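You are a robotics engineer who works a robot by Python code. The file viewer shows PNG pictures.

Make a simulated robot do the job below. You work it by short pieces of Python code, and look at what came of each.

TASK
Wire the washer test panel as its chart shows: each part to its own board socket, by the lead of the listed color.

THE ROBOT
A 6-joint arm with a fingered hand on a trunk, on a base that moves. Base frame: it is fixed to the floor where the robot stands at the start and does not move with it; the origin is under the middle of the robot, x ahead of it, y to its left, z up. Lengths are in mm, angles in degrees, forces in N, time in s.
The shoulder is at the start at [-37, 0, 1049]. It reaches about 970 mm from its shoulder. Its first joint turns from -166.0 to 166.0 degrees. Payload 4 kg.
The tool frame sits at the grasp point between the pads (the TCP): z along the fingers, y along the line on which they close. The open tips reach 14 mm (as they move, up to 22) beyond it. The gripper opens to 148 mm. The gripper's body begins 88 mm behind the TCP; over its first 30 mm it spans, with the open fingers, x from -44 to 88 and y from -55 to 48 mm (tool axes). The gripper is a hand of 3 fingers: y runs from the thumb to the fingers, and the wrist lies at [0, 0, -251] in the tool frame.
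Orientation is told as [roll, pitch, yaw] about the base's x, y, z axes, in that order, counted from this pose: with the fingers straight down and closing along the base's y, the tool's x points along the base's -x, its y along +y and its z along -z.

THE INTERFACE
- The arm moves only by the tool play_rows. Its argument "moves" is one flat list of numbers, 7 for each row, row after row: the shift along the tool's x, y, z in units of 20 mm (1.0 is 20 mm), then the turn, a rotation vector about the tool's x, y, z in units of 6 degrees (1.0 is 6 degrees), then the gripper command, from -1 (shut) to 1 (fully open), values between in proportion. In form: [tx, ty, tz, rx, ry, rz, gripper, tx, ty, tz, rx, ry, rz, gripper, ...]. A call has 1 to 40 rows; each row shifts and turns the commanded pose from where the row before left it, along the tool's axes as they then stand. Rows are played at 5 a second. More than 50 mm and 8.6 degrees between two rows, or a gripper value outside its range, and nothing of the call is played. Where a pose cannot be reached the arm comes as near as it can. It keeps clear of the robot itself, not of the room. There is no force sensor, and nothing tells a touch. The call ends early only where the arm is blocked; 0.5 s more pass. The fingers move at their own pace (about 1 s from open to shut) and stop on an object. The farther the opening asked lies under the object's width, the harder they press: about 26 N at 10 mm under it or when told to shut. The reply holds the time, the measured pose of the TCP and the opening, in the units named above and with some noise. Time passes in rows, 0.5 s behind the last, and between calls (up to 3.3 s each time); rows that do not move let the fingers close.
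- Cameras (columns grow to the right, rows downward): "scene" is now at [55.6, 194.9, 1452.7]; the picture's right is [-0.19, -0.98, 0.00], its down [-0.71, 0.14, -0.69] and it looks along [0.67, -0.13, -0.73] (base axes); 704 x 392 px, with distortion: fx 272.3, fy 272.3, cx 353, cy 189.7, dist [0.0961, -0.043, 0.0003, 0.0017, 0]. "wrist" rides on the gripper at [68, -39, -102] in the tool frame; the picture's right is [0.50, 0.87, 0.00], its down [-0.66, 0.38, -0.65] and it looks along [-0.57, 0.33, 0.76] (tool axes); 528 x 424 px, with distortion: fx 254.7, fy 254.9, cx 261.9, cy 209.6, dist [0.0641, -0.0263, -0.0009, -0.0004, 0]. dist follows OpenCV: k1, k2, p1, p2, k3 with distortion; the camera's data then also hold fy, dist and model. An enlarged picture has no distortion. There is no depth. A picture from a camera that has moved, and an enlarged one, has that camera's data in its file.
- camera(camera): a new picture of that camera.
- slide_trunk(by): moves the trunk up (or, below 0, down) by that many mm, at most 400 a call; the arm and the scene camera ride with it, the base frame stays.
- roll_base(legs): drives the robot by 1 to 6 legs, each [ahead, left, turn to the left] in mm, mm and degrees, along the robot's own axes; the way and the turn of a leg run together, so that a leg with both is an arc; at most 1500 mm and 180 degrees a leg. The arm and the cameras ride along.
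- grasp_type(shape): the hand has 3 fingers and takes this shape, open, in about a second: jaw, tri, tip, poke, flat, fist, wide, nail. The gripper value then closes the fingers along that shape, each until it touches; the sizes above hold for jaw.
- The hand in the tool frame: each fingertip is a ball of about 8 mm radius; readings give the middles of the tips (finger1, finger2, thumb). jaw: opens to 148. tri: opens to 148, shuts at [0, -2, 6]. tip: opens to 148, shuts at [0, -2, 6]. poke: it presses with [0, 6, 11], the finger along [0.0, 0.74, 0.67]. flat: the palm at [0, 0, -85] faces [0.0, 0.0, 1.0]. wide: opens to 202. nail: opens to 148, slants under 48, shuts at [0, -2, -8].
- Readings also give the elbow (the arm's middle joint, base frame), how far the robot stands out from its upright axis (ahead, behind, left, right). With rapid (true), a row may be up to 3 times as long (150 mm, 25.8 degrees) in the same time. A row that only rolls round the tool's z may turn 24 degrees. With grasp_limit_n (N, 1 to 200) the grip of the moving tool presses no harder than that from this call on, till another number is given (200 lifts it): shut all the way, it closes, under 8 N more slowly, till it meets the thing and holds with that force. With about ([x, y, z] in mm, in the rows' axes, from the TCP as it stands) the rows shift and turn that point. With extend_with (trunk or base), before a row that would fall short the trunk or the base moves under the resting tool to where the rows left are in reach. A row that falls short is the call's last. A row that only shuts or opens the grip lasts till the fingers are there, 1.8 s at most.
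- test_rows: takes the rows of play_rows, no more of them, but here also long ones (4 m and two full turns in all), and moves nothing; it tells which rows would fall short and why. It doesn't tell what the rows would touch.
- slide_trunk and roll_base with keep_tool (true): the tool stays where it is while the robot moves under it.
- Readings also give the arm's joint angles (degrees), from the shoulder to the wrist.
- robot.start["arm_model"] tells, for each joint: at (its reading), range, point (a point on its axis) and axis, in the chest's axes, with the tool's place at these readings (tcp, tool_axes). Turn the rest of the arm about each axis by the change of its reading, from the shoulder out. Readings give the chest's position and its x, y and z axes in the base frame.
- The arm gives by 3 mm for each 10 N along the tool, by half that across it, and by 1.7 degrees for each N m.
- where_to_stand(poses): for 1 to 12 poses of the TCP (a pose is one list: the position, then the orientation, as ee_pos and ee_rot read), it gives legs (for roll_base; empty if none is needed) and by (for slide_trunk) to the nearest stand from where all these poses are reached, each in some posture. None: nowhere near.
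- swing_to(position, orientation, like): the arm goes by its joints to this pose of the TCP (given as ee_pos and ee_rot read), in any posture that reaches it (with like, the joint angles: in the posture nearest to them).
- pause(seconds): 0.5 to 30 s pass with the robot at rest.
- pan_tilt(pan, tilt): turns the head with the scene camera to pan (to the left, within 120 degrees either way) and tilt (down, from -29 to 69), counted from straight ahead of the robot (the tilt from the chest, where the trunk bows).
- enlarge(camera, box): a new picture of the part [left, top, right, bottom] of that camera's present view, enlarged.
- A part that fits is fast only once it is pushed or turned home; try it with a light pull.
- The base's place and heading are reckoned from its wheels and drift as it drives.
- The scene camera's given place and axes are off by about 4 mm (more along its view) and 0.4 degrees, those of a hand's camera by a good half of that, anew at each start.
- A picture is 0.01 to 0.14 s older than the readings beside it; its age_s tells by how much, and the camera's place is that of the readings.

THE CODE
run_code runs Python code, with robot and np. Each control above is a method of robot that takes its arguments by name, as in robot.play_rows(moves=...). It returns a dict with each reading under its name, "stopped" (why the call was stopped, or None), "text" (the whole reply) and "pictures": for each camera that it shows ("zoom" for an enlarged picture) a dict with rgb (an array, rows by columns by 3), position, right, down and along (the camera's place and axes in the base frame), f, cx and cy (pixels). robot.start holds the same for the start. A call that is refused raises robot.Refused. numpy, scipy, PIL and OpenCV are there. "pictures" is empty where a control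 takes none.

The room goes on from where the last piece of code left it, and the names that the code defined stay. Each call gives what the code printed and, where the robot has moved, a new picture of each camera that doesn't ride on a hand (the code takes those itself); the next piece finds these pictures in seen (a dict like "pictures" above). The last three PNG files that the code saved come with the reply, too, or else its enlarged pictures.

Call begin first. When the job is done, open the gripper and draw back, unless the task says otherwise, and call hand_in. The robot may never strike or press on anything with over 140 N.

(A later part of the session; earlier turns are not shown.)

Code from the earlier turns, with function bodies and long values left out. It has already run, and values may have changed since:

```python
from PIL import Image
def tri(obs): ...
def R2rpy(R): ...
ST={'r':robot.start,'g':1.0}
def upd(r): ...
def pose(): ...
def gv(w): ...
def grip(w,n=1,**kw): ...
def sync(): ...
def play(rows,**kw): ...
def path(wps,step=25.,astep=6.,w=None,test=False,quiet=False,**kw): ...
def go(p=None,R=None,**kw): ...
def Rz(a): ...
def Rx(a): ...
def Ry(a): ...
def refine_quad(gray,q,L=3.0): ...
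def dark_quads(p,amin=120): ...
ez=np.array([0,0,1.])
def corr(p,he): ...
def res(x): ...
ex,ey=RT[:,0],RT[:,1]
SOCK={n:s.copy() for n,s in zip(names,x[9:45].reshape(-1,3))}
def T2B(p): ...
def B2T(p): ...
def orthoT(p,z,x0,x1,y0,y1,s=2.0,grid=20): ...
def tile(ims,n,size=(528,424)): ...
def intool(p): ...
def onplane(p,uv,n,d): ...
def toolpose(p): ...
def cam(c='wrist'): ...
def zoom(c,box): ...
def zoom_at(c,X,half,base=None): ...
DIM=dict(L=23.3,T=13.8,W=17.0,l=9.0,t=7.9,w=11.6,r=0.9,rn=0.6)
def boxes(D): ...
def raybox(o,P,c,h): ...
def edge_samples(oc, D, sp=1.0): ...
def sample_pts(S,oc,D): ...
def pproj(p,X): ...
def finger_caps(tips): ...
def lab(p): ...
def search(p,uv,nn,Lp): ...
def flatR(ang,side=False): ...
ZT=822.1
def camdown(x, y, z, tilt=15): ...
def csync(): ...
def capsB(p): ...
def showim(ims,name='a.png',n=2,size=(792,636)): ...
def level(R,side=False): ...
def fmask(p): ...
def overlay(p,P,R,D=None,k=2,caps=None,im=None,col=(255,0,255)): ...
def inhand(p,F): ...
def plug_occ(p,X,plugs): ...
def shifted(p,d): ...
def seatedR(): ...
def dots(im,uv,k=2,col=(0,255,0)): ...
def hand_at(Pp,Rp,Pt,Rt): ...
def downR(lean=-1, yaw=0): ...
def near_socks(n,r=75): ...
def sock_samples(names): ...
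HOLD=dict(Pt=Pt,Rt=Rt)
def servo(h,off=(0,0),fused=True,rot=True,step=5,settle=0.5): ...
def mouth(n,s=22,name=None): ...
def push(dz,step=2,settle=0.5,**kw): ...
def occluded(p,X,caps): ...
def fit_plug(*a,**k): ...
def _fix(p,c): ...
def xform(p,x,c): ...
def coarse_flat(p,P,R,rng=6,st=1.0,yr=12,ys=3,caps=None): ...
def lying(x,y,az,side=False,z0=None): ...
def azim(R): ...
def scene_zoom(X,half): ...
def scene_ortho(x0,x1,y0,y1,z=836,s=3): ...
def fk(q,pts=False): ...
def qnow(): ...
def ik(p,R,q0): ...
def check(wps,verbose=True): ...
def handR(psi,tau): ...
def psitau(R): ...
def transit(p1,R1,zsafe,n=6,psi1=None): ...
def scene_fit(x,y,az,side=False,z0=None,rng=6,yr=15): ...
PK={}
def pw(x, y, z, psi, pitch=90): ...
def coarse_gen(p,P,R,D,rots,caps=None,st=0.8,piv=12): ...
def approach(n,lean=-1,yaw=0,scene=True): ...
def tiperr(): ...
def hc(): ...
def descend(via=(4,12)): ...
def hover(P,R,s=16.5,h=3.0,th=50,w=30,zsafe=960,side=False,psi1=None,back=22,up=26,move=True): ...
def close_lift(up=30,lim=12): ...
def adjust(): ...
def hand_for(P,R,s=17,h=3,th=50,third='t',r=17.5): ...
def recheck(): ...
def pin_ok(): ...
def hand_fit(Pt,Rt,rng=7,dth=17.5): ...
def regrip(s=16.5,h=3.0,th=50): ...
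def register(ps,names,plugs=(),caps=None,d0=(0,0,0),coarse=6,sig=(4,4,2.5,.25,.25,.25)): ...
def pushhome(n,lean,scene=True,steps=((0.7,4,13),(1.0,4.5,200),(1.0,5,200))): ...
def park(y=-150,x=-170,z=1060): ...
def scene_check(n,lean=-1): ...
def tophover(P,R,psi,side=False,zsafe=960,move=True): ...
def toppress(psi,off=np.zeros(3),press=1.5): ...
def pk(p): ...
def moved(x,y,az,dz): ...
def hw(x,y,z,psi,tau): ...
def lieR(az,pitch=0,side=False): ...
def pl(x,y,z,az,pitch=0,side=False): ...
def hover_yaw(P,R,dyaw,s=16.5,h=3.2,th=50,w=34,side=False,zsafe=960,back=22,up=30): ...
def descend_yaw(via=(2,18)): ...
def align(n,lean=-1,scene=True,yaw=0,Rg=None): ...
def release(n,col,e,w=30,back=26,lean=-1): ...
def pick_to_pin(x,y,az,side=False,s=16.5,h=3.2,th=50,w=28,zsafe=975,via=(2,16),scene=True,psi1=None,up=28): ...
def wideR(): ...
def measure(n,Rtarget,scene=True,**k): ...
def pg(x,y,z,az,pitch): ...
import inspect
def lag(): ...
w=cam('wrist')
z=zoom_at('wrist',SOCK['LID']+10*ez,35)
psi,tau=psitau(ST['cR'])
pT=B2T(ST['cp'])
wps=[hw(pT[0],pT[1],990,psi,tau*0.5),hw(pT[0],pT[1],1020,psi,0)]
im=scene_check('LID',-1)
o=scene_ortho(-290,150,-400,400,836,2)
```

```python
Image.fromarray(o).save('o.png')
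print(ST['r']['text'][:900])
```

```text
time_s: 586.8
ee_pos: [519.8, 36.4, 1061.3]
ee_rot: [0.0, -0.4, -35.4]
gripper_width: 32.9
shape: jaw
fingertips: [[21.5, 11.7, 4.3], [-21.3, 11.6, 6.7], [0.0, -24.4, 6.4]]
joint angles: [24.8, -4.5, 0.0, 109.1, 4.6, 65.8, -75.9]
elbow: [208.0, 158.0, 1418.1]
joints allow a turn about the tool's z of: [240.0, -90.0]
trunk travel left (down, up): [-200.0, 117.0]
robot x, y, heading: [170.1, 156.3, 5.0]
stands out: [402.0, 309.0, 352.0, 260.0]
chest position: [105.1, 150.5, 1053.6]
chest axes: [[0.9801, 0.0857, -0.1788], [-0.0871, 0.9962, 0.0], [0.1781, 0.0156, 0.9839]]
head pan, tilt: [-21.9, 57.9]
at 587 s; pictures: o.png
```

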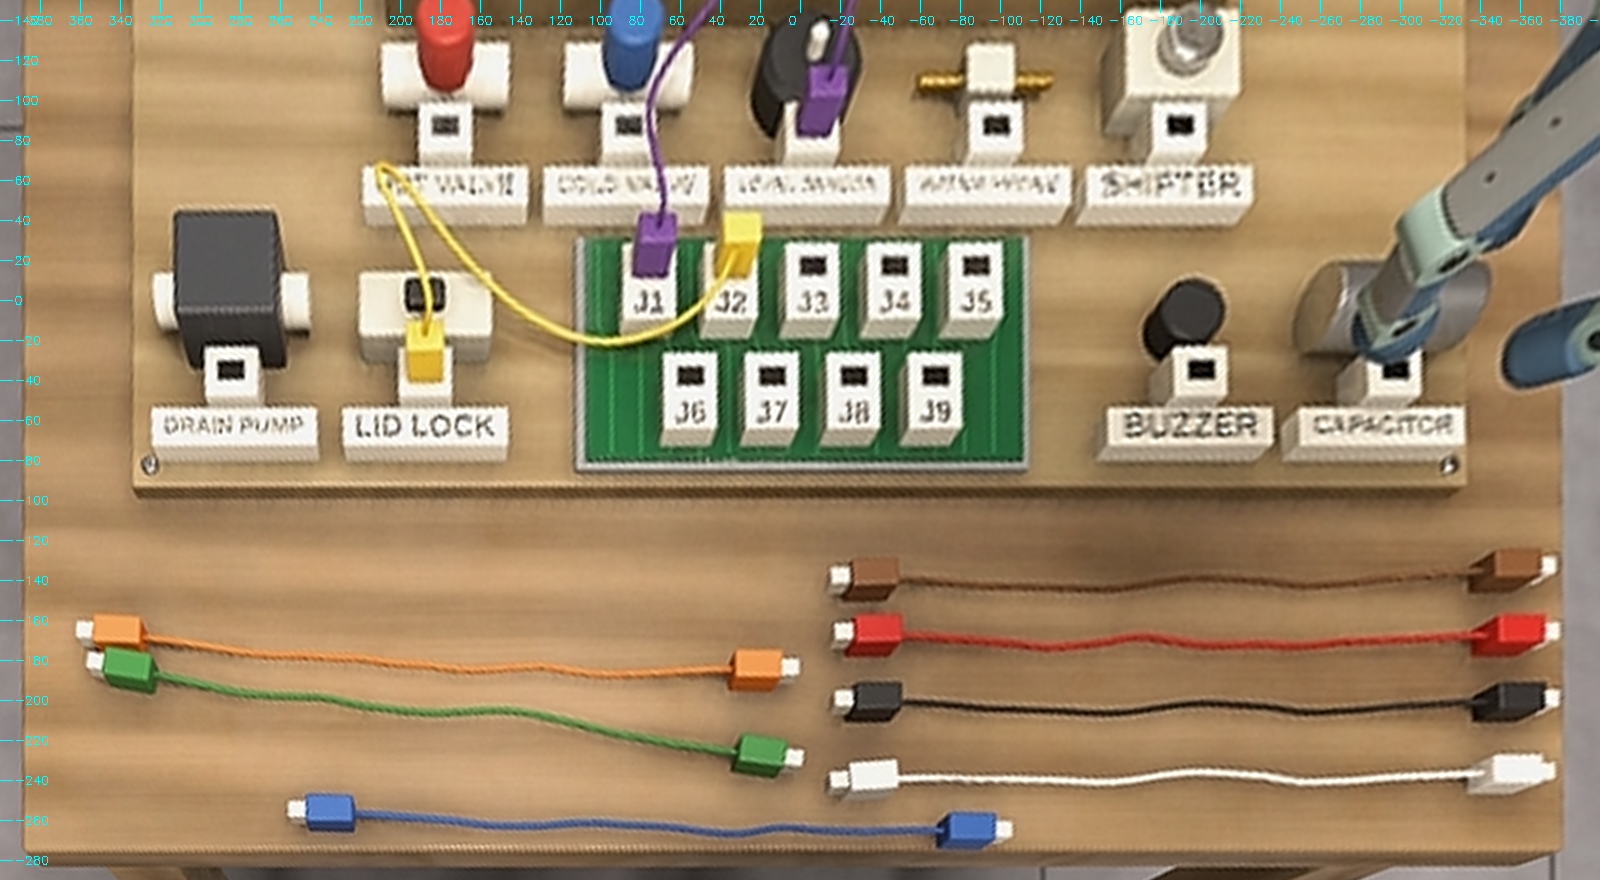

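```python
import types
fs=[k for k,v in globals().items() if isinstance(v,types.FunctionType) and v.__module__==__name__ ] if '__name__' in globals() else [k for k,v in globals().items() if isinstance(v,types.FunctionType)]
print(len(fs)); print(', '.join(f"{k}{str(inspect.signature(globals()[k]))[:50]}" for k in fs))
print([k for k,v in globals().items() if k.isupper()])
```

```text
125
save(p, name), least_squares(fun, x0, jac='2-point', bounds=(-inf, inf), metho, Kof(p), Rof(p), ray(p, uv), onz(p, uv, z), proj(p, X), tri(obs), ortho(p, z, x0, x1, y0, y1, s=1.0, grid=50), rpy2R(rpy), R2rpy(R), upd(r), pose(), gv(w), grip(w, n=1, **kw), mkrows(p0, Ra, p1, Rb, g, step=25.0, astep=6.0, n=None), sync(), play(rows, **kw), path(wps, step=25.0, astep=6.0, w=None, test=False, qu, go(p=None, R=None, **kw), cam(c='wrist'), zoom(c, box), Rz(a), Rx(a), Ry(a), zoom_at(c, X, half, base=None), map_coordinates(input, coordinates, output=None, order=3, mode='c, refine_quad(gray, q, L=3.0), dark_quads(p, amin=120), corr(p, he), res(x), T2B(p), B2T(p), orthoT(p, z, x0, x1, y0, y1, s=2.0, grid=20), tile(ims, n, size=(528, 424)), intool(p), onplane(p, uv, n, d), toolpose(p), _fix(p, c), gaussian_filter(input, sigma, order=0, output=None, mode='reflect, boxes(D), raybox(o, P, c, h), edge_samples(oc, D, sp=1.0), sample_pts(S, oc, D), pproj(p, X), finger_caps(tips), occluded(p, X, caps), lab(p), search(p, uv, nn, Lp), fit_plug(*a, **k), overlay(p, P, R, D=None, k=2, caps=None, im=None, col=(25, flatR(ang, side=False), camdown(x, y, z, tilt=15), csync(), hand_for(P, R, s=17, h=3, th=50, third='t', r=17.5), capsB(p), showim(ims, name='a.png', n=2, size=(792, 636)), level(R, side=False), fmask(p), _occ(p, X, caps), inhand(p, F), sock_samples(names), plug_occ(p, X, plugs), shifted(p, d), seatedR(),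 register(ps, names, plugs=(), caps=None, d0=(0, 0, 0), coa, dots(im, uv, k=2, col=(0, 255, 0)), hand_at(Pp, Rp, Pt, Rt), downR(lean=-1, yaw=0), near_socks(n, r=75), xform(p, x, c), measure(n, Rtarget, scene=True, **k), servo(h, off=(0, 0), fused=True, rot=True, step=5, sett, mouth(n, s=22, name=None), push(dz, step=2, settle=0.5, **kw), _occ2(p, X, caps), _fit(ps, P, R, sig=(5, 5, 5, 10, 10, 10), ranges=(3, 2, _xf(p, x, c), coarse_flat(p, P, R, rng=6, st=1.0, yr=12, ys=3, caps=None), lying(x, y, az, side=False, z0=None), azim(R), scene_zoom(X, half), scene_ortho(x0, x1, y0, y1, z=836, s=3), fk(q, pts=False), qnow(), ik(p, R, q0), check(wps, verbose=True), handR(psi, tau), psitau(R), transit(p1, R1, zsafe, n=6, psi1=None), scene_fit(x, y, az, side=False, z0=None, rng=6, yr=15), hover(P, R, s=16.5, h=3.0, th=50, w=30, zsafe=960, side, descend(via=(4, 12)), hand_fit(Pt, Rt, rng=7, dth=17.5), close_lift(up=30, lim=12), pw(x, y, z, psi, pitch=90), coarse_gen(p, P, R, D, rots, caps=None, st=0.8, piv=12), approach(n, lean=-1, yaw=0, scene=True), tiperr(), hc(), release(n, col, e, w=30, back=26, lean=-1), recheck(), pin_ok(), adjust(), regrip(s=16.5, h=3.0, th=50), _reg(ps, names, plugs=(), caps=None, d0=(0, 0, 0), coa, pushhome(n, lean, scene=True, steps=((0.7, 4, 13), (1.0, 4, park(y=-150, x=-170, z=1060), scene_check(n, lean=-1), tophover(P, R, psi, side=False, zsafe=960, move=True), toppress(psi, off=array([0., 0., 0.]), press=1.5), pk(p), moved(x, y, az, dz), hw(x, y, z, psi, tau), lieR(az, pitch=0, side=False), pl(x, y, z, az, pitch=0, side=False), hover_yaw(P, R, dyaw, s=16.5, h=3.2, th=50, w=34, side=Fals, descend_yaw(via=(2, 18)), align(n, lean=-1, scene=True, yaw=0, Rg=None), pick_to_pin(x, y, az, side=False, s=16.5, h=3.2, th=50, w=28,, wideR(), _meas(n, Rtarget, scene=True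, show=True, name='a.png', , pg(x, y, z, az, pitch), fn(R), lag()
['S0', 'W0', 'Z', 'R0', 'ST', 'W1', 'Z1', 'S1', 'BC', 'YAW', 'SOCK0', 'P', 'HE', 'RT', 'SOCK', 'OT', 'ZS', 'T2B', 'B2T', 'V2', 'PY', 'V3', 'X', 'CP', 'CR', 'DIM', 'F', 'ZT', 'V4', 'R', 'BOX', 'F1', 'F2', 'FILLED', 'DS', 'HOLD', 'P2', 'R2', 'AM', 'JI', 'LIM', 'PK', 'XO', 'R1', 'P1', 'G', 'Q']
at 587 s; pictures: none, as the robot has not moved
```

```python
np.set_printoptions(precision=1,suppress=True)
tips=np.array([[14,7,6],[-14,7,6],[0,-16,6.]])
for c in finger_caps(tips): print(c)
print(HOLD['Pt'],HOLD['Rt'].round(2))
print(DIM)
print(PK.keys())
Pp,Rp_=lying(-200,-25,90) if isinstance(lying(-200,-25,90),tuple) else (None,None)
print(Pp,Rp_)
h=hand_for(Pp,Rp_,16.5,3.2,50); print(h)
```

```text
(array([14.,  7.,  6.]), array([ 25.7,  14.8, -10. ]), 9.5)
(array([ 25.7,  14.8, -10. ]), array([ 40.3,  23.3, -39.5]), 9.0)
(array([ 40.3,  23.3, -39.5]), array([ 32.9,  19. , -88. ]), 10.5)
(array([-14.,   7.,   6.]), array([-25.7,  14.8, -10. ]), 9.5)
(array([-25.7,  14.8, -10. ]), array([-40.3,  23.3, -39.5]), 9.0)
(array([-40.3,  23.3, -39.5]), array([-32.9,  19. , -88. ]), 10.5)
(array([  0., -16.,   6.]), array([  0. , -27.5, -15.5]), 9.5)
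(array([  0. , -27.5, -15.5]), array([  0. , -49.2, -40.5]), 9.0)
(array([  0. , -49.2, -40.5]), array([  0., -45., -88.]), 10.5)
[-1.4 -6.3 18.5] [[-0.   0.   1. ]
 [-0.7 -0.7 -0. ]
 [ 0.7 -0.7  0. ]]
{'L': 23.55, 'T': 13.7, 'W': 17.05, 'l': 8.86, 't': 7.85, 'w': 11.08, 'r': 0.9, 'rn': 0.6}
dict_keys(['P', 'R', 'z', 's', 'h', 'th', 'side', 'Pt', 'Rt', 'Rl', 'pin', 'ok', 'inl', 'dyaw'])
[481.5 159.5 830.6] [[-0.1 -1.   0. ]
 [ 1.  -0.1  0. ]
 [ 0.   0.   1. ]]
(array([484.2, 144.2, 844.4]), array([[ 1. ,  0.1, -0.1],
       [ 0.1, -0.6,  0.8],
       [ 0. , -0.8, -0.6]]))
at 587 s; pictures: none, as the robot has not moved
```

```python
import dis, io
def brief(fn):
    out=[]
    for i in dis.get_instructions(fn):
        if i.opname in('RESUME','PUSH_NULL','POP_TOP','TO_BOOL','NOT_TAKEN','CACHE','COPY','SWAP'): continue
        if i.opname.startswith('LOAD') : out.append(str(i.argrepr).replace(' + NULL|self','').replace(' + NULL','').replace('NULL + ',''))
        elif i.opname.startswith('STORE'): out.append('=>'+str(i.argrepr)+';')
        elif i.opname=='BINARY_OP': out.append(i.argrepr)
        elif i.opname.startswith('CALL'): out.append('()')
        elif i.opname=='BINARY_SUBSCR': out.append('[]')
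        else: out.append('<'+i.opname.lower()[:9]+'>')
    return ' '.join(out)
for f in (descend,hover,pick_to_pin,recheck,adjust,pin_ok,close_lift,pl,pg,pw): print(f.__name__,':',brief(f),'\n')
```

```text
descend : PK 'z' [] =>zz, zz; 'tp' [] copy () zz 'tR' [] copy () ST 'cp' =>; ST 'cR' =>; PK 'P' [] PK 'R' [] =>R, P; level R () =>Rl; hand_for P, Rl PK 's' [] PK 'h' [] PK 'th' [] ('s', 'h', 'th') () <unpack_se> =>hp, hR; path hp, Rl None None <build_sli> 0 <build_tup> [] via 0 [] * - ez via 1 [] * + hR <build_tup> hp, hR <build_tup> <build_lis> 6 True ('step', 'quiet') () upd robot pause 0.5 ('seconds',) () () hR T P, hp - @ hR T R @ PK 'Pt' =>; PK 'Rt' =>; recheck () <return_va> 

hover : hand_for P level R () s, h th ('s', 'h', 'th') () <unpack_se> =>hp, hR; hp level R () None None <build_sli> 0 <build_tup> [] back * - ez up * + =>hv; move <pop_jump_> csync () move True <is_op> <pop_jump_> transit hv, hR zsafe, psi1 ('psi1',) () <jump_forw> hv, hR <build_tup> hv, hR <build_tup> <build_lis> =>wps; check wps False () <pop_jump_> RuntimeError 'plan' () <raise_var> path wps None -1 <binary_sl> move True <is_op> <pop_jump_> 35 <jump_forw> 8 8 w True ('step', 'astep', 'w', 'quiet') () path wps -1 None <binary_sl> 15 True ('step', 'quiet') () upd robot pause 0.6 ('seconds',) () () cam () =>b; zoom_at 'wrist' P, R None None <build_sli> 0 <build_tup> [] 8 * - 66 b () =>zz; capsB zz () =>caps; None ST 'sock' =>; None =>best; (-1.5, 1.0) <get_iter> <for_iter> =>dz; coarse_flat zz P ez dz * + R 10 9 3 caps ('rng', 'yr', 'ys', 'caps') () <unpack_se> =>P1; =>R1; fit_plug zz <build_lis> P1 R1 side <pop_jump_> (3, 2.5, 3, 1, 3, 1) <jump_forw> (3, 3, 2.5, 1, 1, 3) (2, 1.5, 1, 0.7, 0.5) caps <build_lis> ('sig', 'ranges', 'caps') () =>F; best <pop_jump_> F 'inl' [] 0 [] best 'inl'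 [] 0 [] <compare_o> <pop_jump_> F =>best; F 'inl' [] 0 [] 0.85 <compare_o> <pop_jump_> <jump_back> <jump_forw> <end_for> best =>F; print 'hover fit' B2T F 'P' [] () azim F 'R' [] () round 1 () F 'inl' [] F 'n' [] 'vs prior' F 'P' [] P - RT @ 'tips' ST 'r' [] 'fingertips' [] () PK update F 'P' [] F 'R' [] zz s, h th, side F 'inl' [] 0 [] 0.7 <compare_o> ('P', 'R', 'z', 's', 'h', 'th', 'side', 'ok') () b overlay zz F 'P' [] F 'R' [] caps ('caps',) () <build_lis> <return_va> 

pick_to_pin : <build_lis> =>ims; scene <pop_jump_> scene_fit x, y az, side 5 12 ('side', 'rng', 'yr') () <unpack_se> =>P, R; =>im; im <build_lis> =>ims; <jump_forw> lying x, y az, side () <unpack_se> =>P, R; ims hover P, R s, h th, w zsafe, side psi1, up ('s', 'h', 'th', 'w', 'zsafe', 'side', 'psi1', 'up') () += =>ims; PK 'ok' [] <pop_jump_> print 'HOVER FIT POOR' () False ims <build_tup> <return_va> descend via ('via',) () =>i2; pin_ok () <pop_jump_> PK 'inl' [] 0.65 <compare_o> <pop_jump_> PK 'pin' [] 2 [] h - 2.6 <compare_o> <pop_jump_> adjust () =>i2; pin_ok () ims -1 None <binary_sl> i2 + <build_tup> <return_va> 

recheck : zoom 'wrist' <build_lis> (185, 105, 345, 233) <list_exte> () =>z; capsB z () =>caps; None =>best; fit_plug z <build_lis> z 'tp' [] z 'tR' [] PK 'Pt' [] @ + z 'tR' [] PK 'Rt' [] @ (2, 2, 2, 2, 2, 3) (2, 1.5, 1, 0.7, 0.5) caps <build_lis> ('sig', 'ranges', 'caps') () =>F; F 'inl' [] 0 [] 0.7 <compare_o> <pop_jump_> coarse_flat z, z 'tp' [] z 'tR' [] PK 'Pt' [] @ + z 'tR' [] PK 'Rt' [] @ 9 12 3 caps ('rng', 'yr', 'ys', 'caps') () <unpack_se> =>P1, R1; fit_plug z <build_lis> P1, R1 (2, 2, 2, 2, 2, 3) (2, 1.5, 1, 0.7, 0.5) caps <build_lis> ('sig', 'ranges', 'caps') () =>F1; F1 'inl' [] 0 [] F 'inl' [] 0 [] <compare_o> <pop_jump_> F1 =>F; inhand z, F () <unpack_se> =>Pt, Rt; np array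 XO 8.75 6.0 <build_lis> () =>pin, z; 'tR' [] T level F 'R' [] () @ =>Rl2; print 'pinch point in plug (a,n,up)' pin, Pt - Rl2 @ F 'inl' [] 'tips' ST 'r' [] 'fingertips' [] () PK update Pt, Rt Rl2, pin Pt - Rl2 @ F 'inl' [] 0 [] ('Pt', 'Rt', 'Rl', 'pin', 'inl') () overlay z, F 'P' [] F 'R' [] caps ('caps',) () <build_lis> <return_va> 

adjust : PK 'Rl' [] np array PK 's' [] <unary_neg> 0 PK 'h' [] <build_lis> () PK 'pin' [] - @ =>d; go ST 'cp' [] ST 'cR' [] d @ + None 3 True ('step', 'quiet') () upd robot pause 0.5 ('seconds',) () () PK 'Pt' [] d - PK 'Pt' =>; recheck () <return_va> 

pin_ok : PK 'pin' [] =>p; abs p 0 [] PK 's' [] + () 1.6 <compare_o> <pop_jump_> abs p 1 [] () 1.8 <compare_o> <pop_jump_> abs p 2 [] PK 'h' [] - () 1.1 <compare_o> <pop_jump_> PK 'inl' [] 0.65 <compare_o> <return_va> 

close_lift : grip 14 4 lim ('grasp_limit_n',) () grip 8 4 () =>r; print 'closed' r 'gripper_width' [] r 'fingertips' [] () go ST 'cp' [] ez up * + None 8 True ('step', 'quiet') () upd robot pause 0.5 ('seconds',) () () hand_fit PK 'Pt' [] np array <build_lis> (0, -2.0, 0.0) <list_exte> () + PK 'Rt' [] () <return_va> 

pl : hand_at T2B x, y z <build_lis> () lieR az, pitch side () HOLD 'Pt' [] HOLD 'Rt' [] () <return_va> 

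pg : hand_at T2B x, y z <build_lis> () lieR az, pitch True () HOLD 'Pt' [] HOLD 'Rt' [] () <return_va> 

pw : hand_at T2B x, y z <build_lis> () RT Rz psi () @ Ry pitch () @ HOLD 'Pt' [] HOLD 'Rt' [] () <return_va> 

at 587 s; pictures: none, as the robot has not moved
```

```python
for f in (align,servo,pushhome,release,transit): print(f.__name__,':',brief(f),'\n')
park(y=0,x=-170,z=1060)
P,R,im=scene_fit(-202,-372,-90,rng=5,yr=12)
ims=hover(P,R,s=17,h=3.2,th=50,w=24,zsafe=975,up=28)
showim([im]+ims,'a.png',2)
```

```text
align : Rg <pop_jump_> downR lean, yaw () <jump_forw> Rg =>Rg, n; ST 'sock' =>; RT np array <build_lis> (-1, -1.5, 2.0) <list_exte> () @ ST 'dw' =>; csync () go hand_at SOCK n [] ez 17 * + Rg HOLD 'Pt' [] HOLD 'Rt' [] () 10 4 True ('step', 'astep', 'quiet') <build_con> () upd robot pause 0.5 ('seconds',) () () measure n, Rg scene 6 ('scene', 'coarse') () HOLD 'last' [] =>L; L 'inl' [] 0.55 <compare_o> <pop_jump_> L 'rinl' [] 0.6 <compare_o> <pop_jump_> print 'POOR FIT' () <return_co> range 3 () <get_iter> <for_iter> =>i; np degrees np linalg norm Rot from_matrix HOLD 'last' [] 'R' [] Rg T @ () as_rotvec () () () =>angerr; servo 11.3 angerr 2.0 <compare_o> ('rot',) () measure n, Rg scene 2.5 ('scene', 'coarse') () tiperr () =>t; HOLD 'last' [] =>L; L 'inl' [] 0.55 <compare_o> <pop_jump_> L 'rinl' [] 0.6 <compare_o> <pop_jump_> print 'POOR FIT' () <return_co> np abs t None 2 <binary_sl> () max () 0.9 <compare_o> <pop_jump_> <jump_back> print 'aligned' t () <return_co> <end_for> <return_co> 

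servo : HOLD 'last' [] =>L, fused; <pop_jump_> L 'P' [] L 'R' [] <build_tup> <jump_forw> L 'Pw' [] L 'Rw' [] <build_tup> <unpack_se> =>P, R; L 'z' [] =>z; z 'tp' [] copy () z 'tR' [] copy () ST 'cp' =>; ST 'cR' =>; rot <pop_jump_> L 'Rtarget' [] R T @ <jump_forw> np eye 3 () =>Q; P, R None None <build_sli> 0 <build_tup> [] DIM 'l' [] * + =>tip; SOCK L 'n' [] [] ex off 0 [] * + ey off 1 [] * + ez h DIM 'l' [] - * + =>Pd; go Pd, Q z 'tp' [] tip - @ + Q, z 'tR' [] @ step True ('step', 'quiet') () upd robot pause settle ('seconds',) () () <return_co> 

pushhome : steps <get_iter> <for_iter> <unpack_se> =>dy, dz; =>lim; go ST 'cp' [] lean ey * dy * - ez dz * - None 2 True lim ('step', 'quiet', 'grasp_limit_n') () upd robot pause 0.5 ('seconds',) () () measure n downR lean () scene 2.5 ('scene', 'coarse') () hc () =>e; <jump_back> <end_for> e <return_va> 

release : go ST 'cp' [] e 0.9 * + None 3 True ('step', 'quiet') () grip w 5 () =>r; go ST 'cp' [] ST 'cR' [] None None <build_sli> 2 <build_tup> [] back * - None 6 True ('step', 'quiet') () upd robot pause 0.5 ('seconds',) () () col FILLED n =>; None ST 'sock' =>; zoom_at 'wrist' SOCK n [] ez 10 * + 70 () <build_lis> <return_va> 

transit : ST 'cp' [] ST 'cR' [] =>Ra, p0; psitau Ra () =>a0; psitau R1 () =>a1; psi1 <pop_jump_> psi1, a1 1 [] <build_tup> =>a1; np array p0 0 [] p0 1 [] max p0 2 [] zsafe () <build_lis> () =>A; np array p1 0 [] p1 1 [] max p1 2 [] zsafe () <build_lis> () =>B, A; Ra <build_tup> <build_lis> =>w; np arange 1 n () n / <get_iter> <for_iter> =>t, w; append A, B A - t * + handR a0 0 [] a1 0 [] a0 0 [] - t * + a0 1 [] a1 1 [] a0 1 [] - t * + () <build_tup> () <jump_back> <end_for> w, B R1 <build_tup> np array p1 () R1 <build_tup> <build_lis> + <return_va> 

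scene fit [-199.3 -370.5  830.6] -89.4 [0.7]
hover fit [-203.1 -371.4  830.4] -89.0 [0.68] [141] vs prior [-3.8 -1.  -0.2] tips [[18.0, 9.4, 6.0], [-17.1, 9.8, 6.3], [-0.1, -20.3, 6.3]]
at 594 s; pictures: scene, a.png
```

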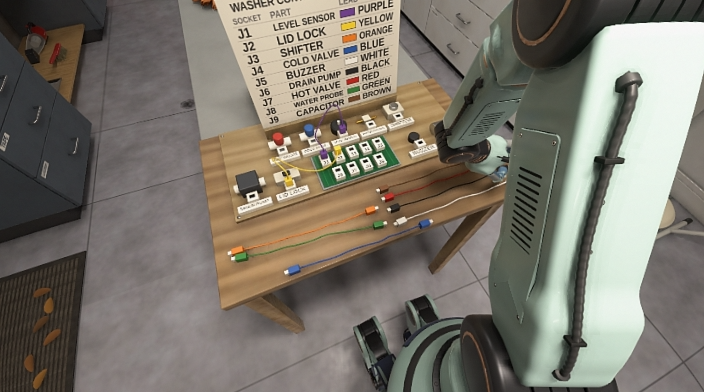

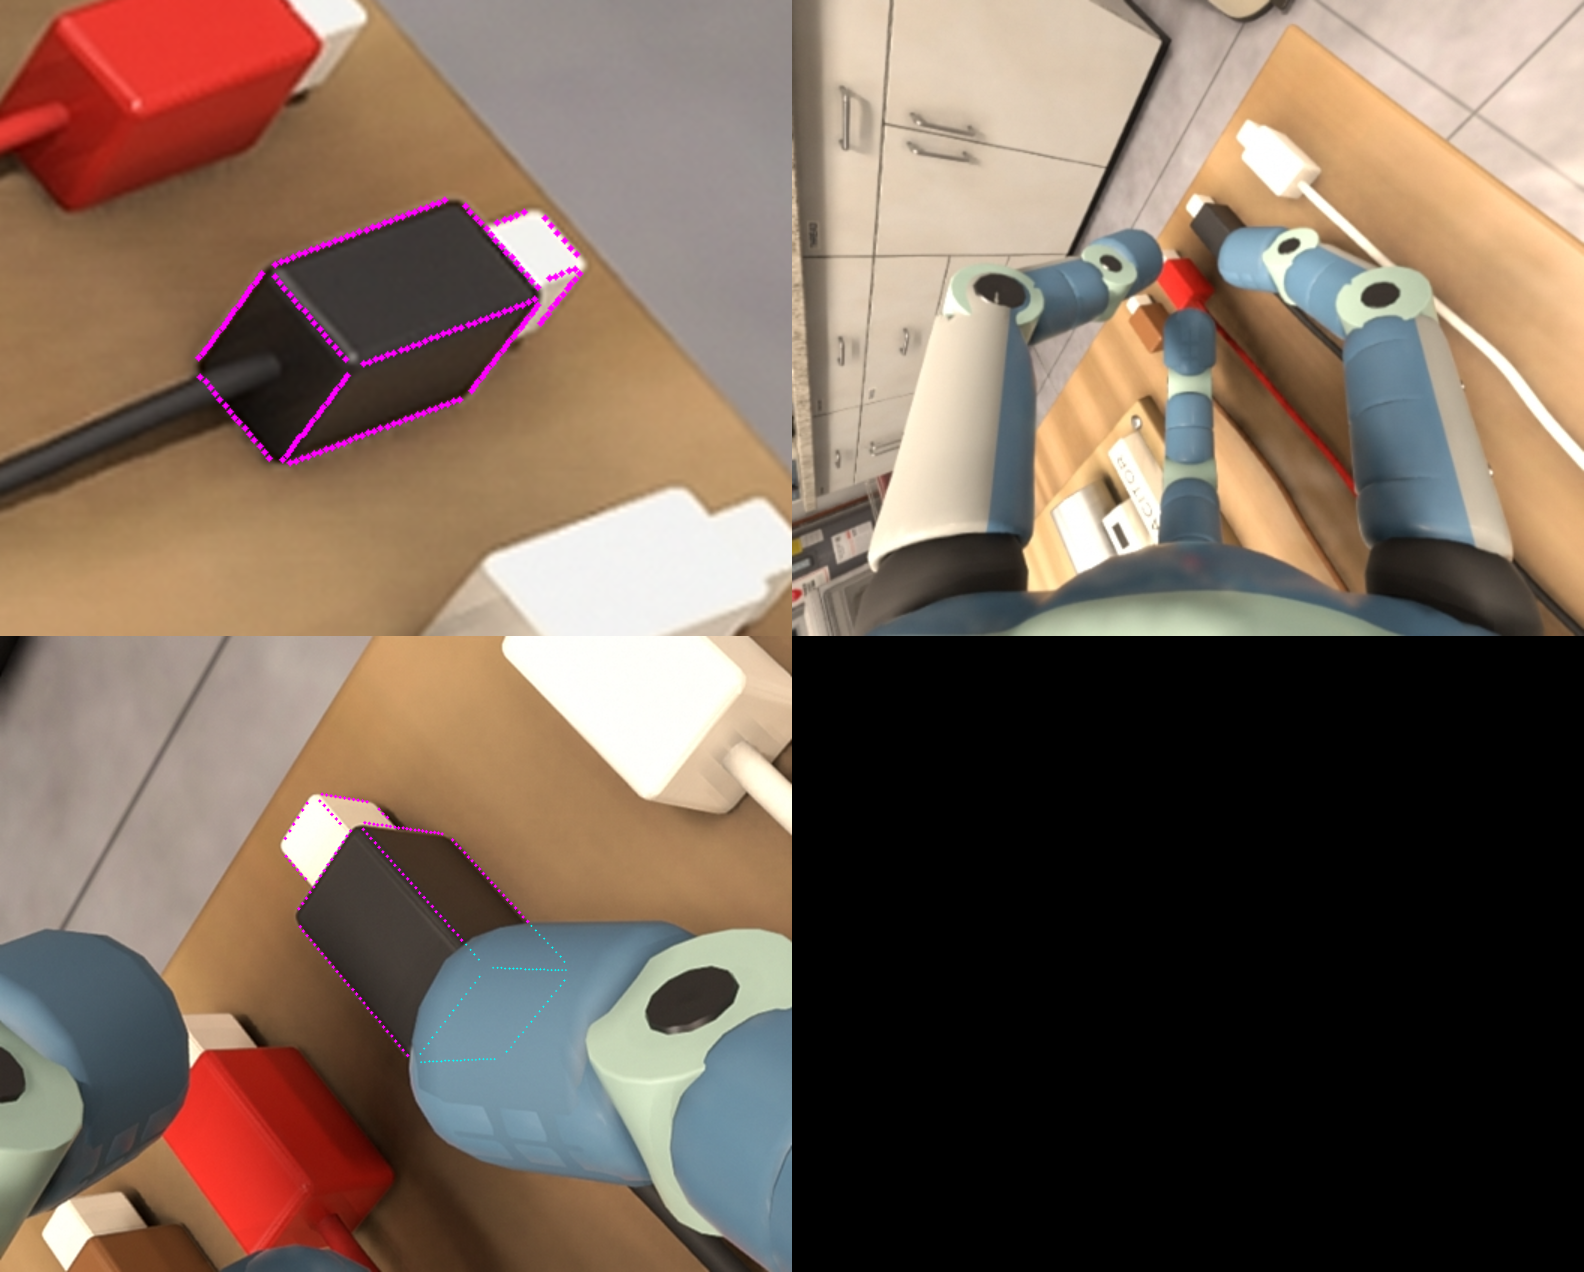

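```python
def to_via(back=12,up=5):
    zz=PK['z']; ST['cp'],ST['cR']=zz['tp'].copy(),zz['tR'].copy()
    P,R=PK['P'],PK['R']; Rl=level(R)
    hp,hR=hand_for(P,Rl,s=PK['s'],h=PK['h'],th=PK['th'])
    hv=hp-Rl[:,0]*back+ez*up
    path([(hv+ez*10,hR),(hv,hR)],step=6,quiet=True); upd(robot.pause(seconds=0.5))
    PK['Pt']=hR.T@(P-hv); PK['Rt']=hR.T@R
    return recheck()
ims=to_via(12,5)
print(lag().round(1))
showim(ims+[cam('wrist')['rgb']],'a.png',2)
```

```text
pinch point in plug (a,n,up) [-29.9  -0.7  10.3] [0.8] tips [[18.0, 9.4, 6.0], [-17.1, 9.8, 6.3], [-0.1, -20.3, 6.3]]
[ 1.9 -0.5  0.5]
at 596 s; pictures: scene, a.png
```

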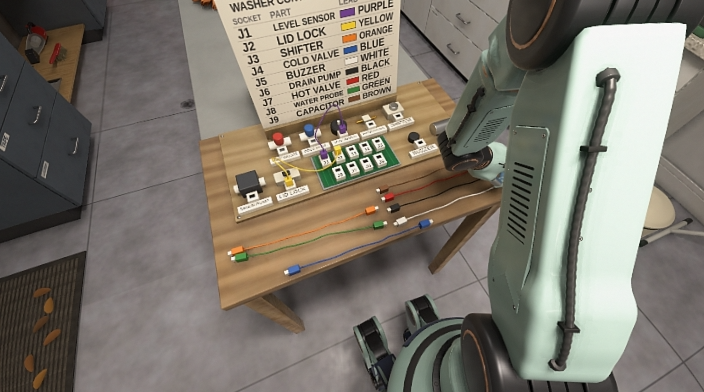

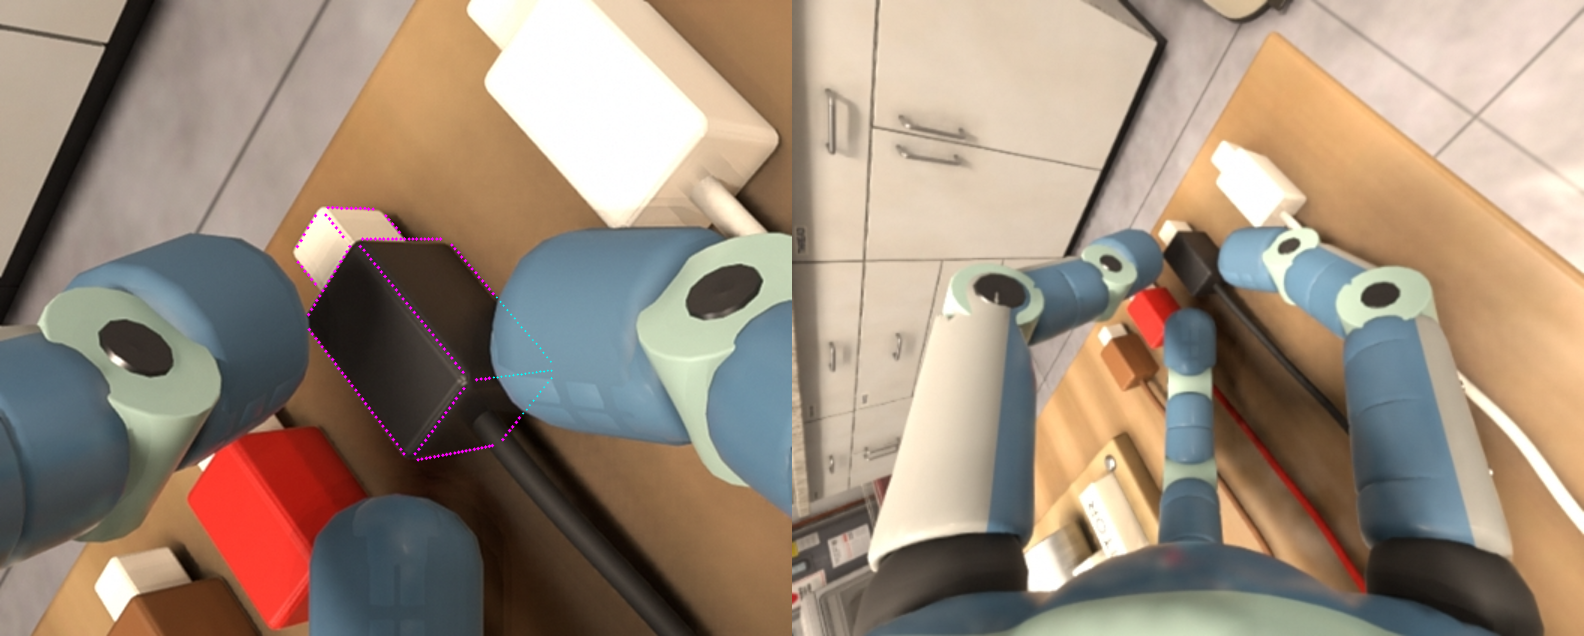

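```python
def slide_in():
    d=np.array([-PK['s'],0,PK['h']])-PK['pin']
    d1=PK['Rl']@np.array([0,d[1],d[2]+0.7]); d2=PK['Rl']@d
    c=ST['cp'].copy(); Rc=ST['cR'].copy()
    path([(c+Rc@d1,Rc),(c+Rc@d2,Rc)],step=3,quiet=True); upd(robot.pause(seconds=0.5))
    PK['Pt']=PK['Pt']-d2
    return recheck()
ims=slide_in(); print(lag().round(1), pin_ok())
showim(ims+[cam('wrist')['rgb']],'a.png',2)
```

```text
pinch point in plug (a,n,up) [-17.2  -0.7   3.2] [0.78] tips [[18.0, 9.4, 6.0], [-17.1, 9.8, 6.3], [-0.1, -20.3, 6.3]]
[ 1.2 -1.  -0. ] True
at 599 s; pictures: scene, a.png
```

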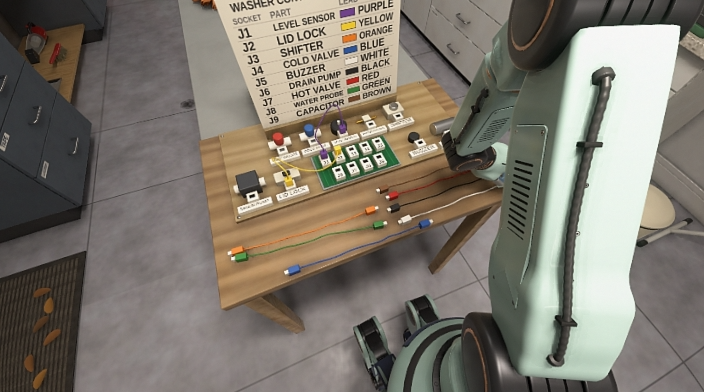

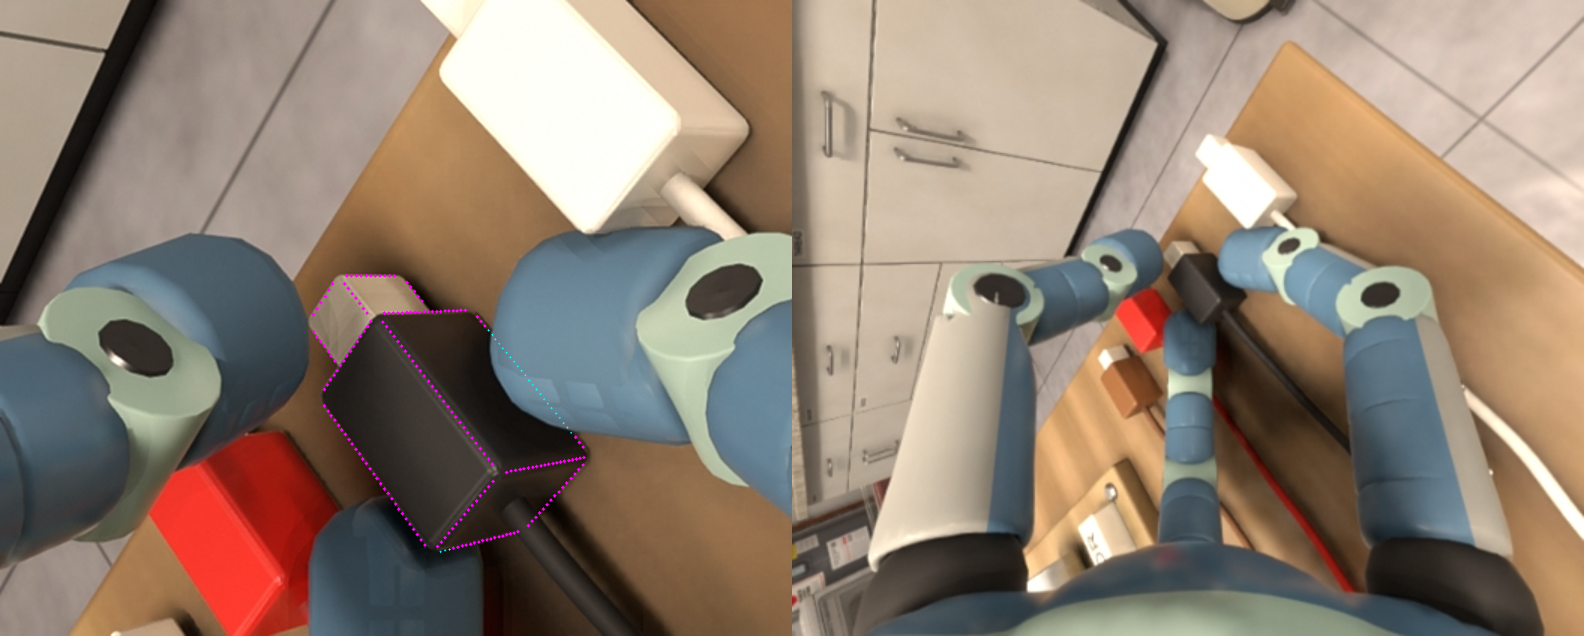

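```python
for f in (hand_fit,): print(brief(f)[:900])
grip(14,4,grasp_limit_n=12); r=grip(8,4); print(r['gripper_width'],r['fingertips'])
go(ST['cp']+ey*6+ez*3,None,step=4,quiet=True)
go(ST['cp']+ey*6+ez*30,None,step=8,quiet=True); upd(robot.pause(seconds=0.5))
ims=hand_fit(PK['Pt']+np.array([0,-2.,0]),PK['Rt'])
print(type(ims), HOLD['Pt'])
showim((ims if isinstance(ims,list) else [ims])+[cam('wrist')['rgb']],'a.png',2)
```

```text
zoom 'wrist' <build_lis> (205, 130, 325, 226) <list_exte> () =>zz; capsB zz () =>caps; None ST 'sock' =>; zz 'tR' [] =>tR; np array Pt () =>Pt; XO Pt 0 =>; Rt None None <build_sli> 0 <build_tup> [] copy () =>a; 0 a 0 =>; a np linalg norm a () /= =>a; abs Rt (0, 1) [] () 0.7 <compare_o> <pop_jump_> np array np sign Rt (0, 1) [] () 0 0.0 <build_lis> () <jump_forw> None =>n; n <pop_jump_> np stack a, n np cross a, n () <build_lis> 1 () =>Rt; <jump_forw> np array np sign Rt (0, 2) [] () 0 0.0 <build_lis> () =>u; np stack a np cross u, a () u <build_lis> 1 () =>Rt; np arange rng <unary_neg> rng 0.01 + 0.7 () =>g; np array g <get_iter> y z_ <build_lis> <get_iter> <for_iter> =>y, g; <get_iter> <get_iter> <for_iter> =>z_, tR; 0 y, z_ <build_lis> @ <list_appe> <jump_back> <end_for> <jump_back> <end_for> =>z_; =>y; () =>D; np arange dth <unary_neg> dth 0.1 + 2.5 () <get_iter> t <build_lis> <get_it
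19.6 [[12.8, 3.4, 3.1], [-12.6, 4.1, 3.1], [0.3, -8.1, 1.6]]
in hand [-1.3 -2.7 20.3] theta 53.3 a [ 0.  -0.6  0.8] n [-1.  0.  0.] [0.78] [97] 
  tips in plug [[-17.2, -14.5, 5.1], [-18.0, 10.9, 5.0], [-11.7, -2.1, 15.5]]
<class 'list'> [-1.3 -2.7 20.3]
at 604 s; pictures: scene, a.png
```

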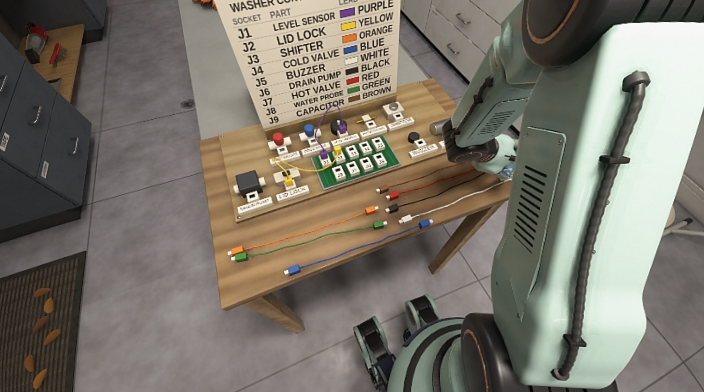

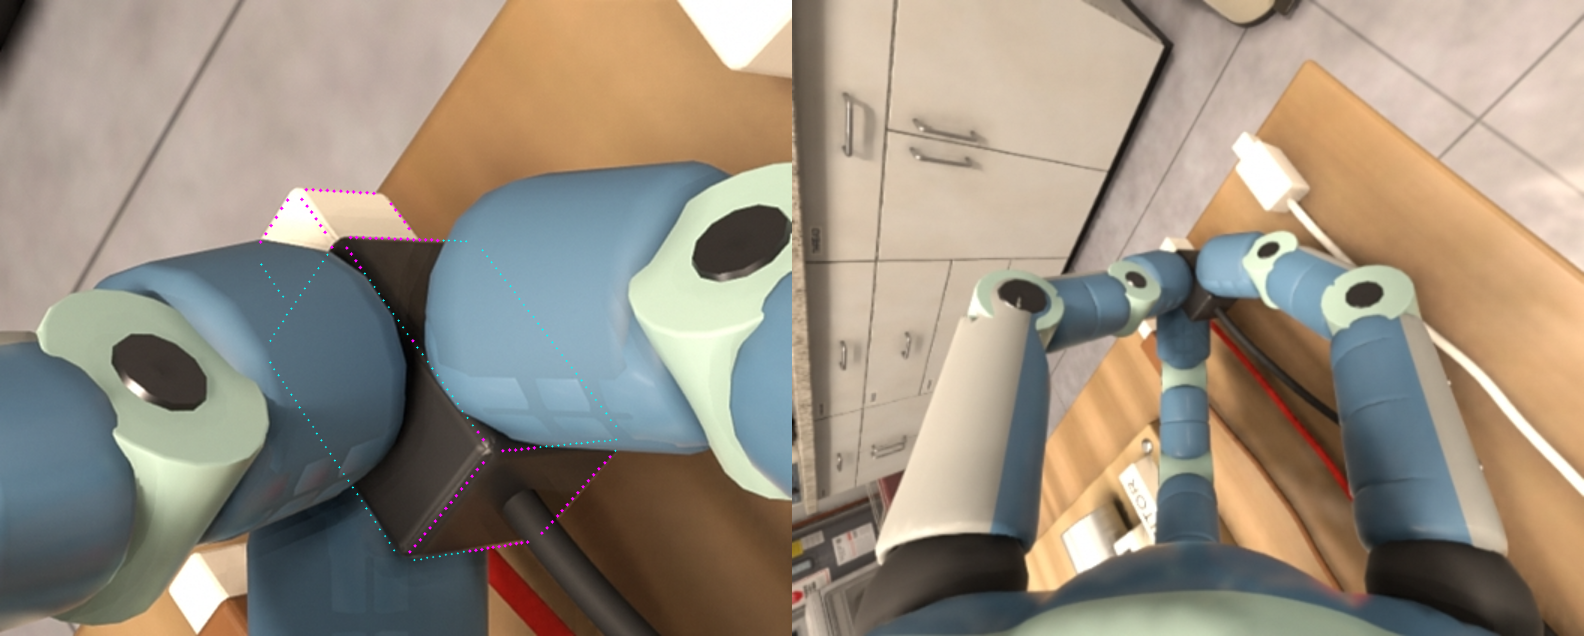

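```python
def arc_up(x,yc,r,angs,psi=-90,pmax=45,zc=831):
    w=[]
    for a in angs:
        w.append(pw(x,yc-r*np.cos(np.radians(a)),zc+r*np.sin(np.radians(a)),psi,pmax*a/angs[-1]))
    return w
wps=arc_up(-201,-50,298,[15,30,45,60,75])+[pw(-201,-95,1115,-90,45)]
if check(wps+[pw(-201,-85,1200,-90,45),pw(-150,240,1200,-90,45)]):
    path(wps,step=14,quiet=True); upd(robot.pause(seconds=1))
    z=scene_zoom(T2B([-201,-40,900]),150)
    showim([z['rgb'],cam('wrist')['rgb']],'a.png',2,(792,500))
```

```text
check True min [ -43.  -17.   69.  -90.   35. -107.] max [ 26.  16. 131.  -5. 100. -32.] end [-43.   8.  69. -14. 100. -49.]
at 612 s; pictures: scene, a.png
```

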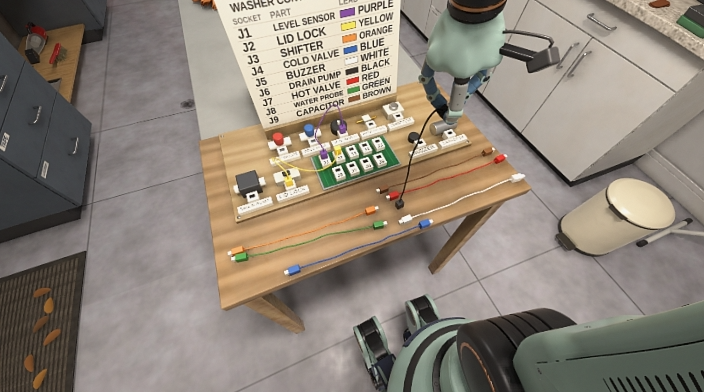

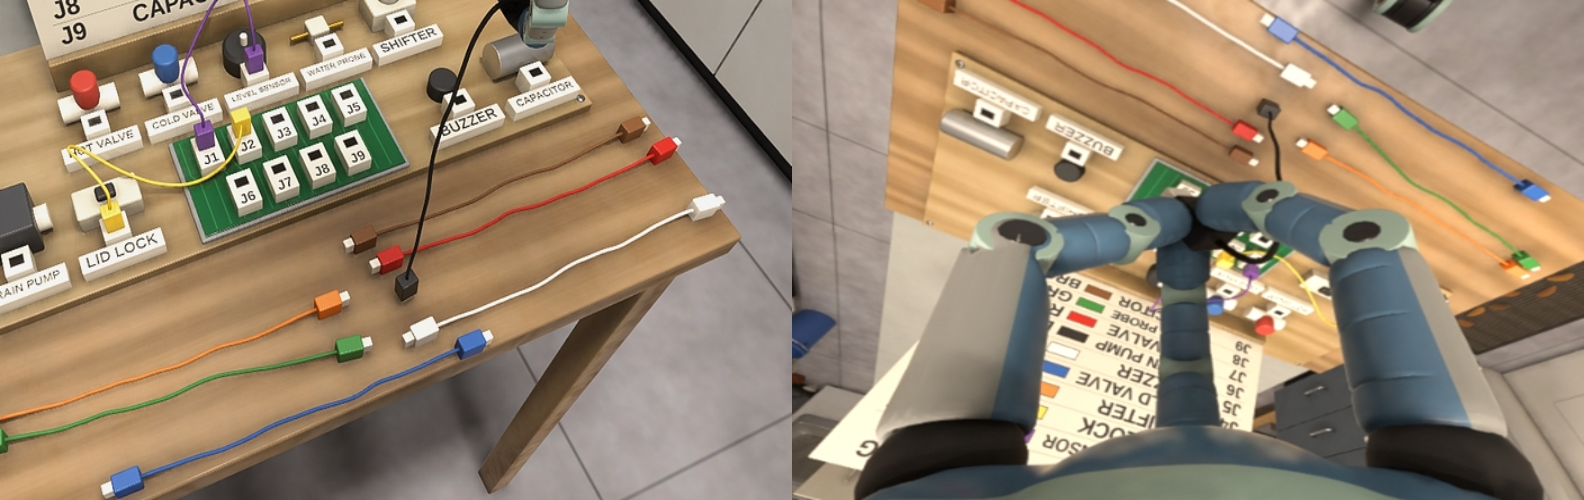

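```python
path([pw(-201,-95,1165,-90,45)],step=8,quiet=True); upd(robot.pause(seconds=1.5))
zs=scene_zoom(T2B([-201,-40,890]),45); zw=zoom_at('wrist',T2B([-201,-40,890]),45)
showim([zs['rgb'],zw['rgb']],'a.png',2,(792,500))
print(zs['rgb'].shape,zw['rgb'].shape)
```

```text
(390, 704, 3) (425, 528, 3)
at 616 s; pictures: scene, a.png
```

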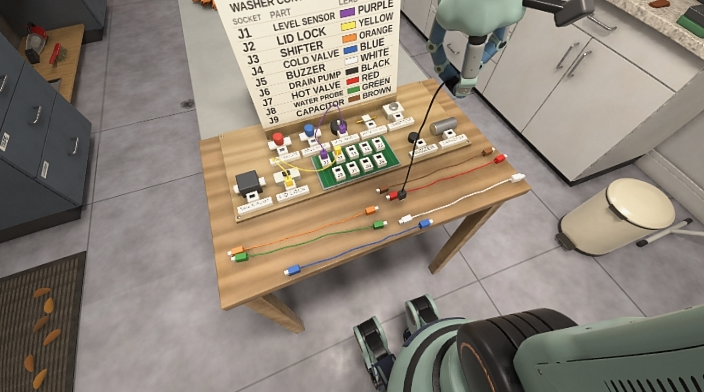

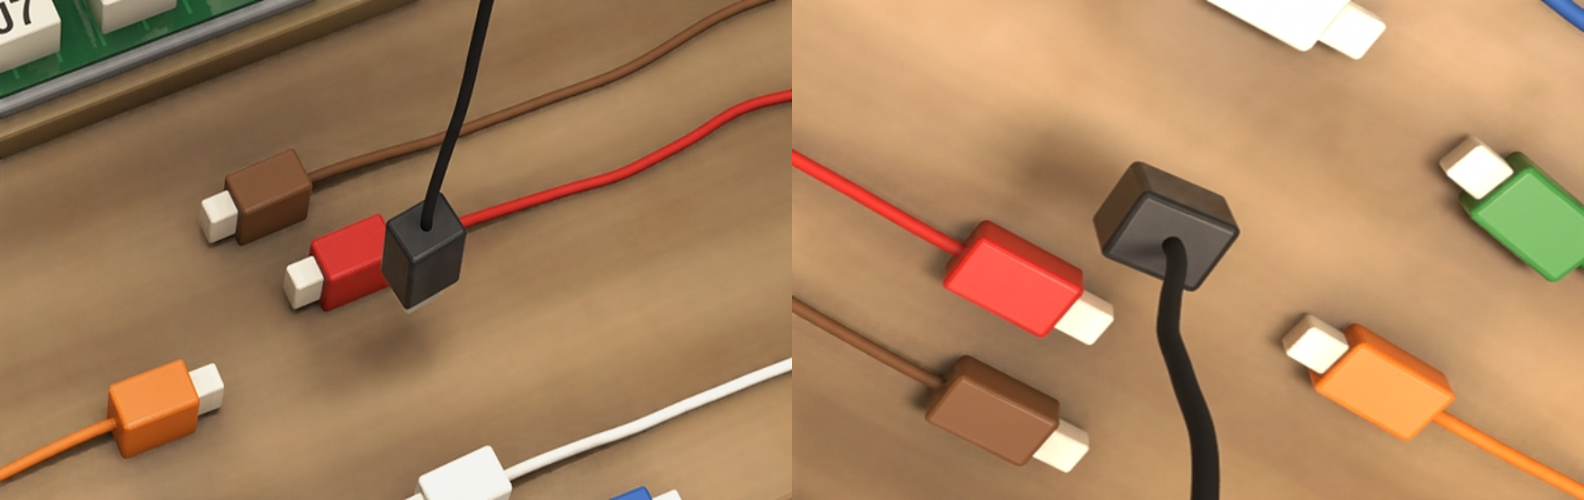

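```python
X=tri([(zs,(379.6,177.8)),(zw,(252.7,207.4))]); print(X, B2T(X[0] if isinstance(X,tuple) else X))
```

```text
(array([481. , 138.8, 906. ]), [np.float64(0.3286299945786411), np.float64(0.32862999457862757)]) [-202.2  -45.6  906. ]
at 616 s; pictures: none, as the robot has not moved
```

```python
path([pw(-195,-70,1168,-90,45)],step=5,quiet=True)
path([pw(-148,255,1168,-90,45)],step=11,quiet=True)
path([pw(-142,280,1165,-90,45)],step=5,quiet=True); upd(robot.pause(seconds=2))
path([pw(-142,280,1122,-90,45)],step=6,quiet=True); upd(robot.pause(seconds=1.5))
zs=scene_zoom(T2B([-142,325,840]),45); zw=zoom_at('wrist',T2B([-142,325,840]),45)
showim([zs['rgb'],zw['rgb']],'a.png',2,(704,500))
```

```text
at 632 s; pictures: scene, a.png
```

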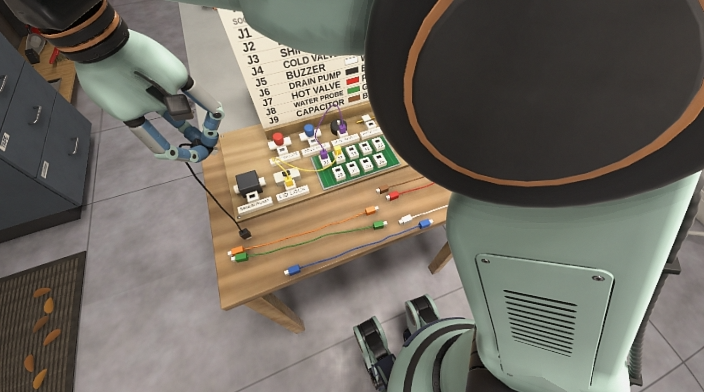

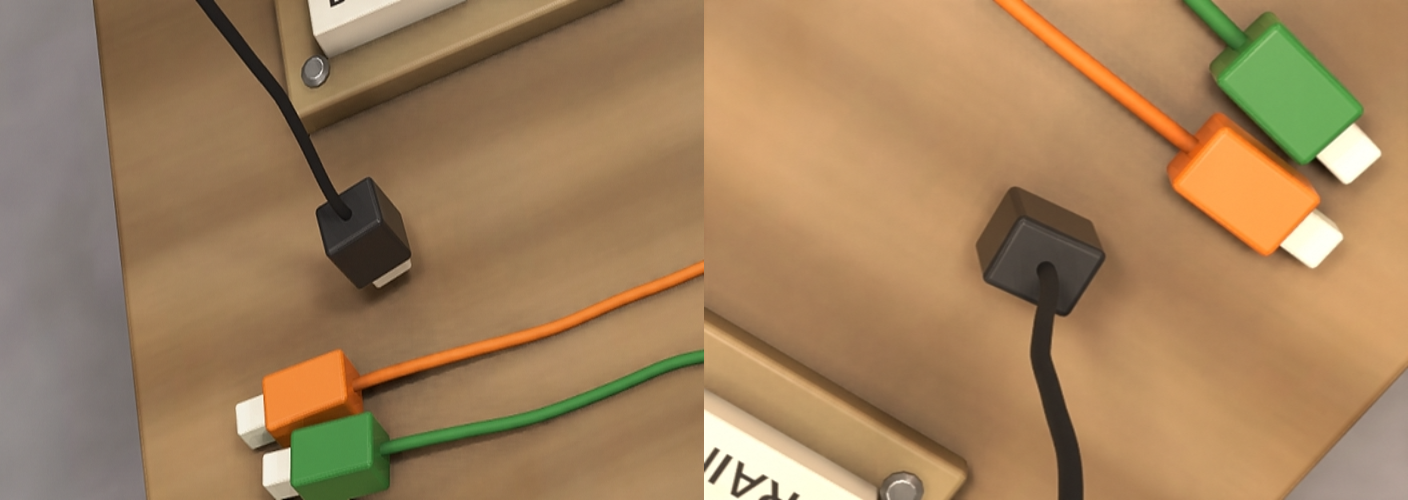

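```python
X=tri([(zs,(346,167.7)),(zw,(256.5,226))])[0]; XT=B2T(X); print(XT)
zt=1122-(XT[2]-32.4-ZT); print(zt)
y0=290
wps=[pw(-142,y0,zt+3,-90,45),pw(-142,y0-8,zt-1.5,-90,45),pw(-142,y0-50,zt-11,-90,45),pw(-142,y0-100,zt-28,-90,45)]
path(wps,step=6,quiet=True); upd(robot.pause(seconds=0.5))
zs=scene_zoom(T2B([-142,315,840]),45); zw=zoom_at('wrist',T2B([-142,315,840]),45)
showim([zs['rgb'],zw['rgb']],'a.png',2,(704,500))
```

```text
[-141.3  318.9  862.7]
1113.76135562031
at 637 s; pictures: scene, a.png
```

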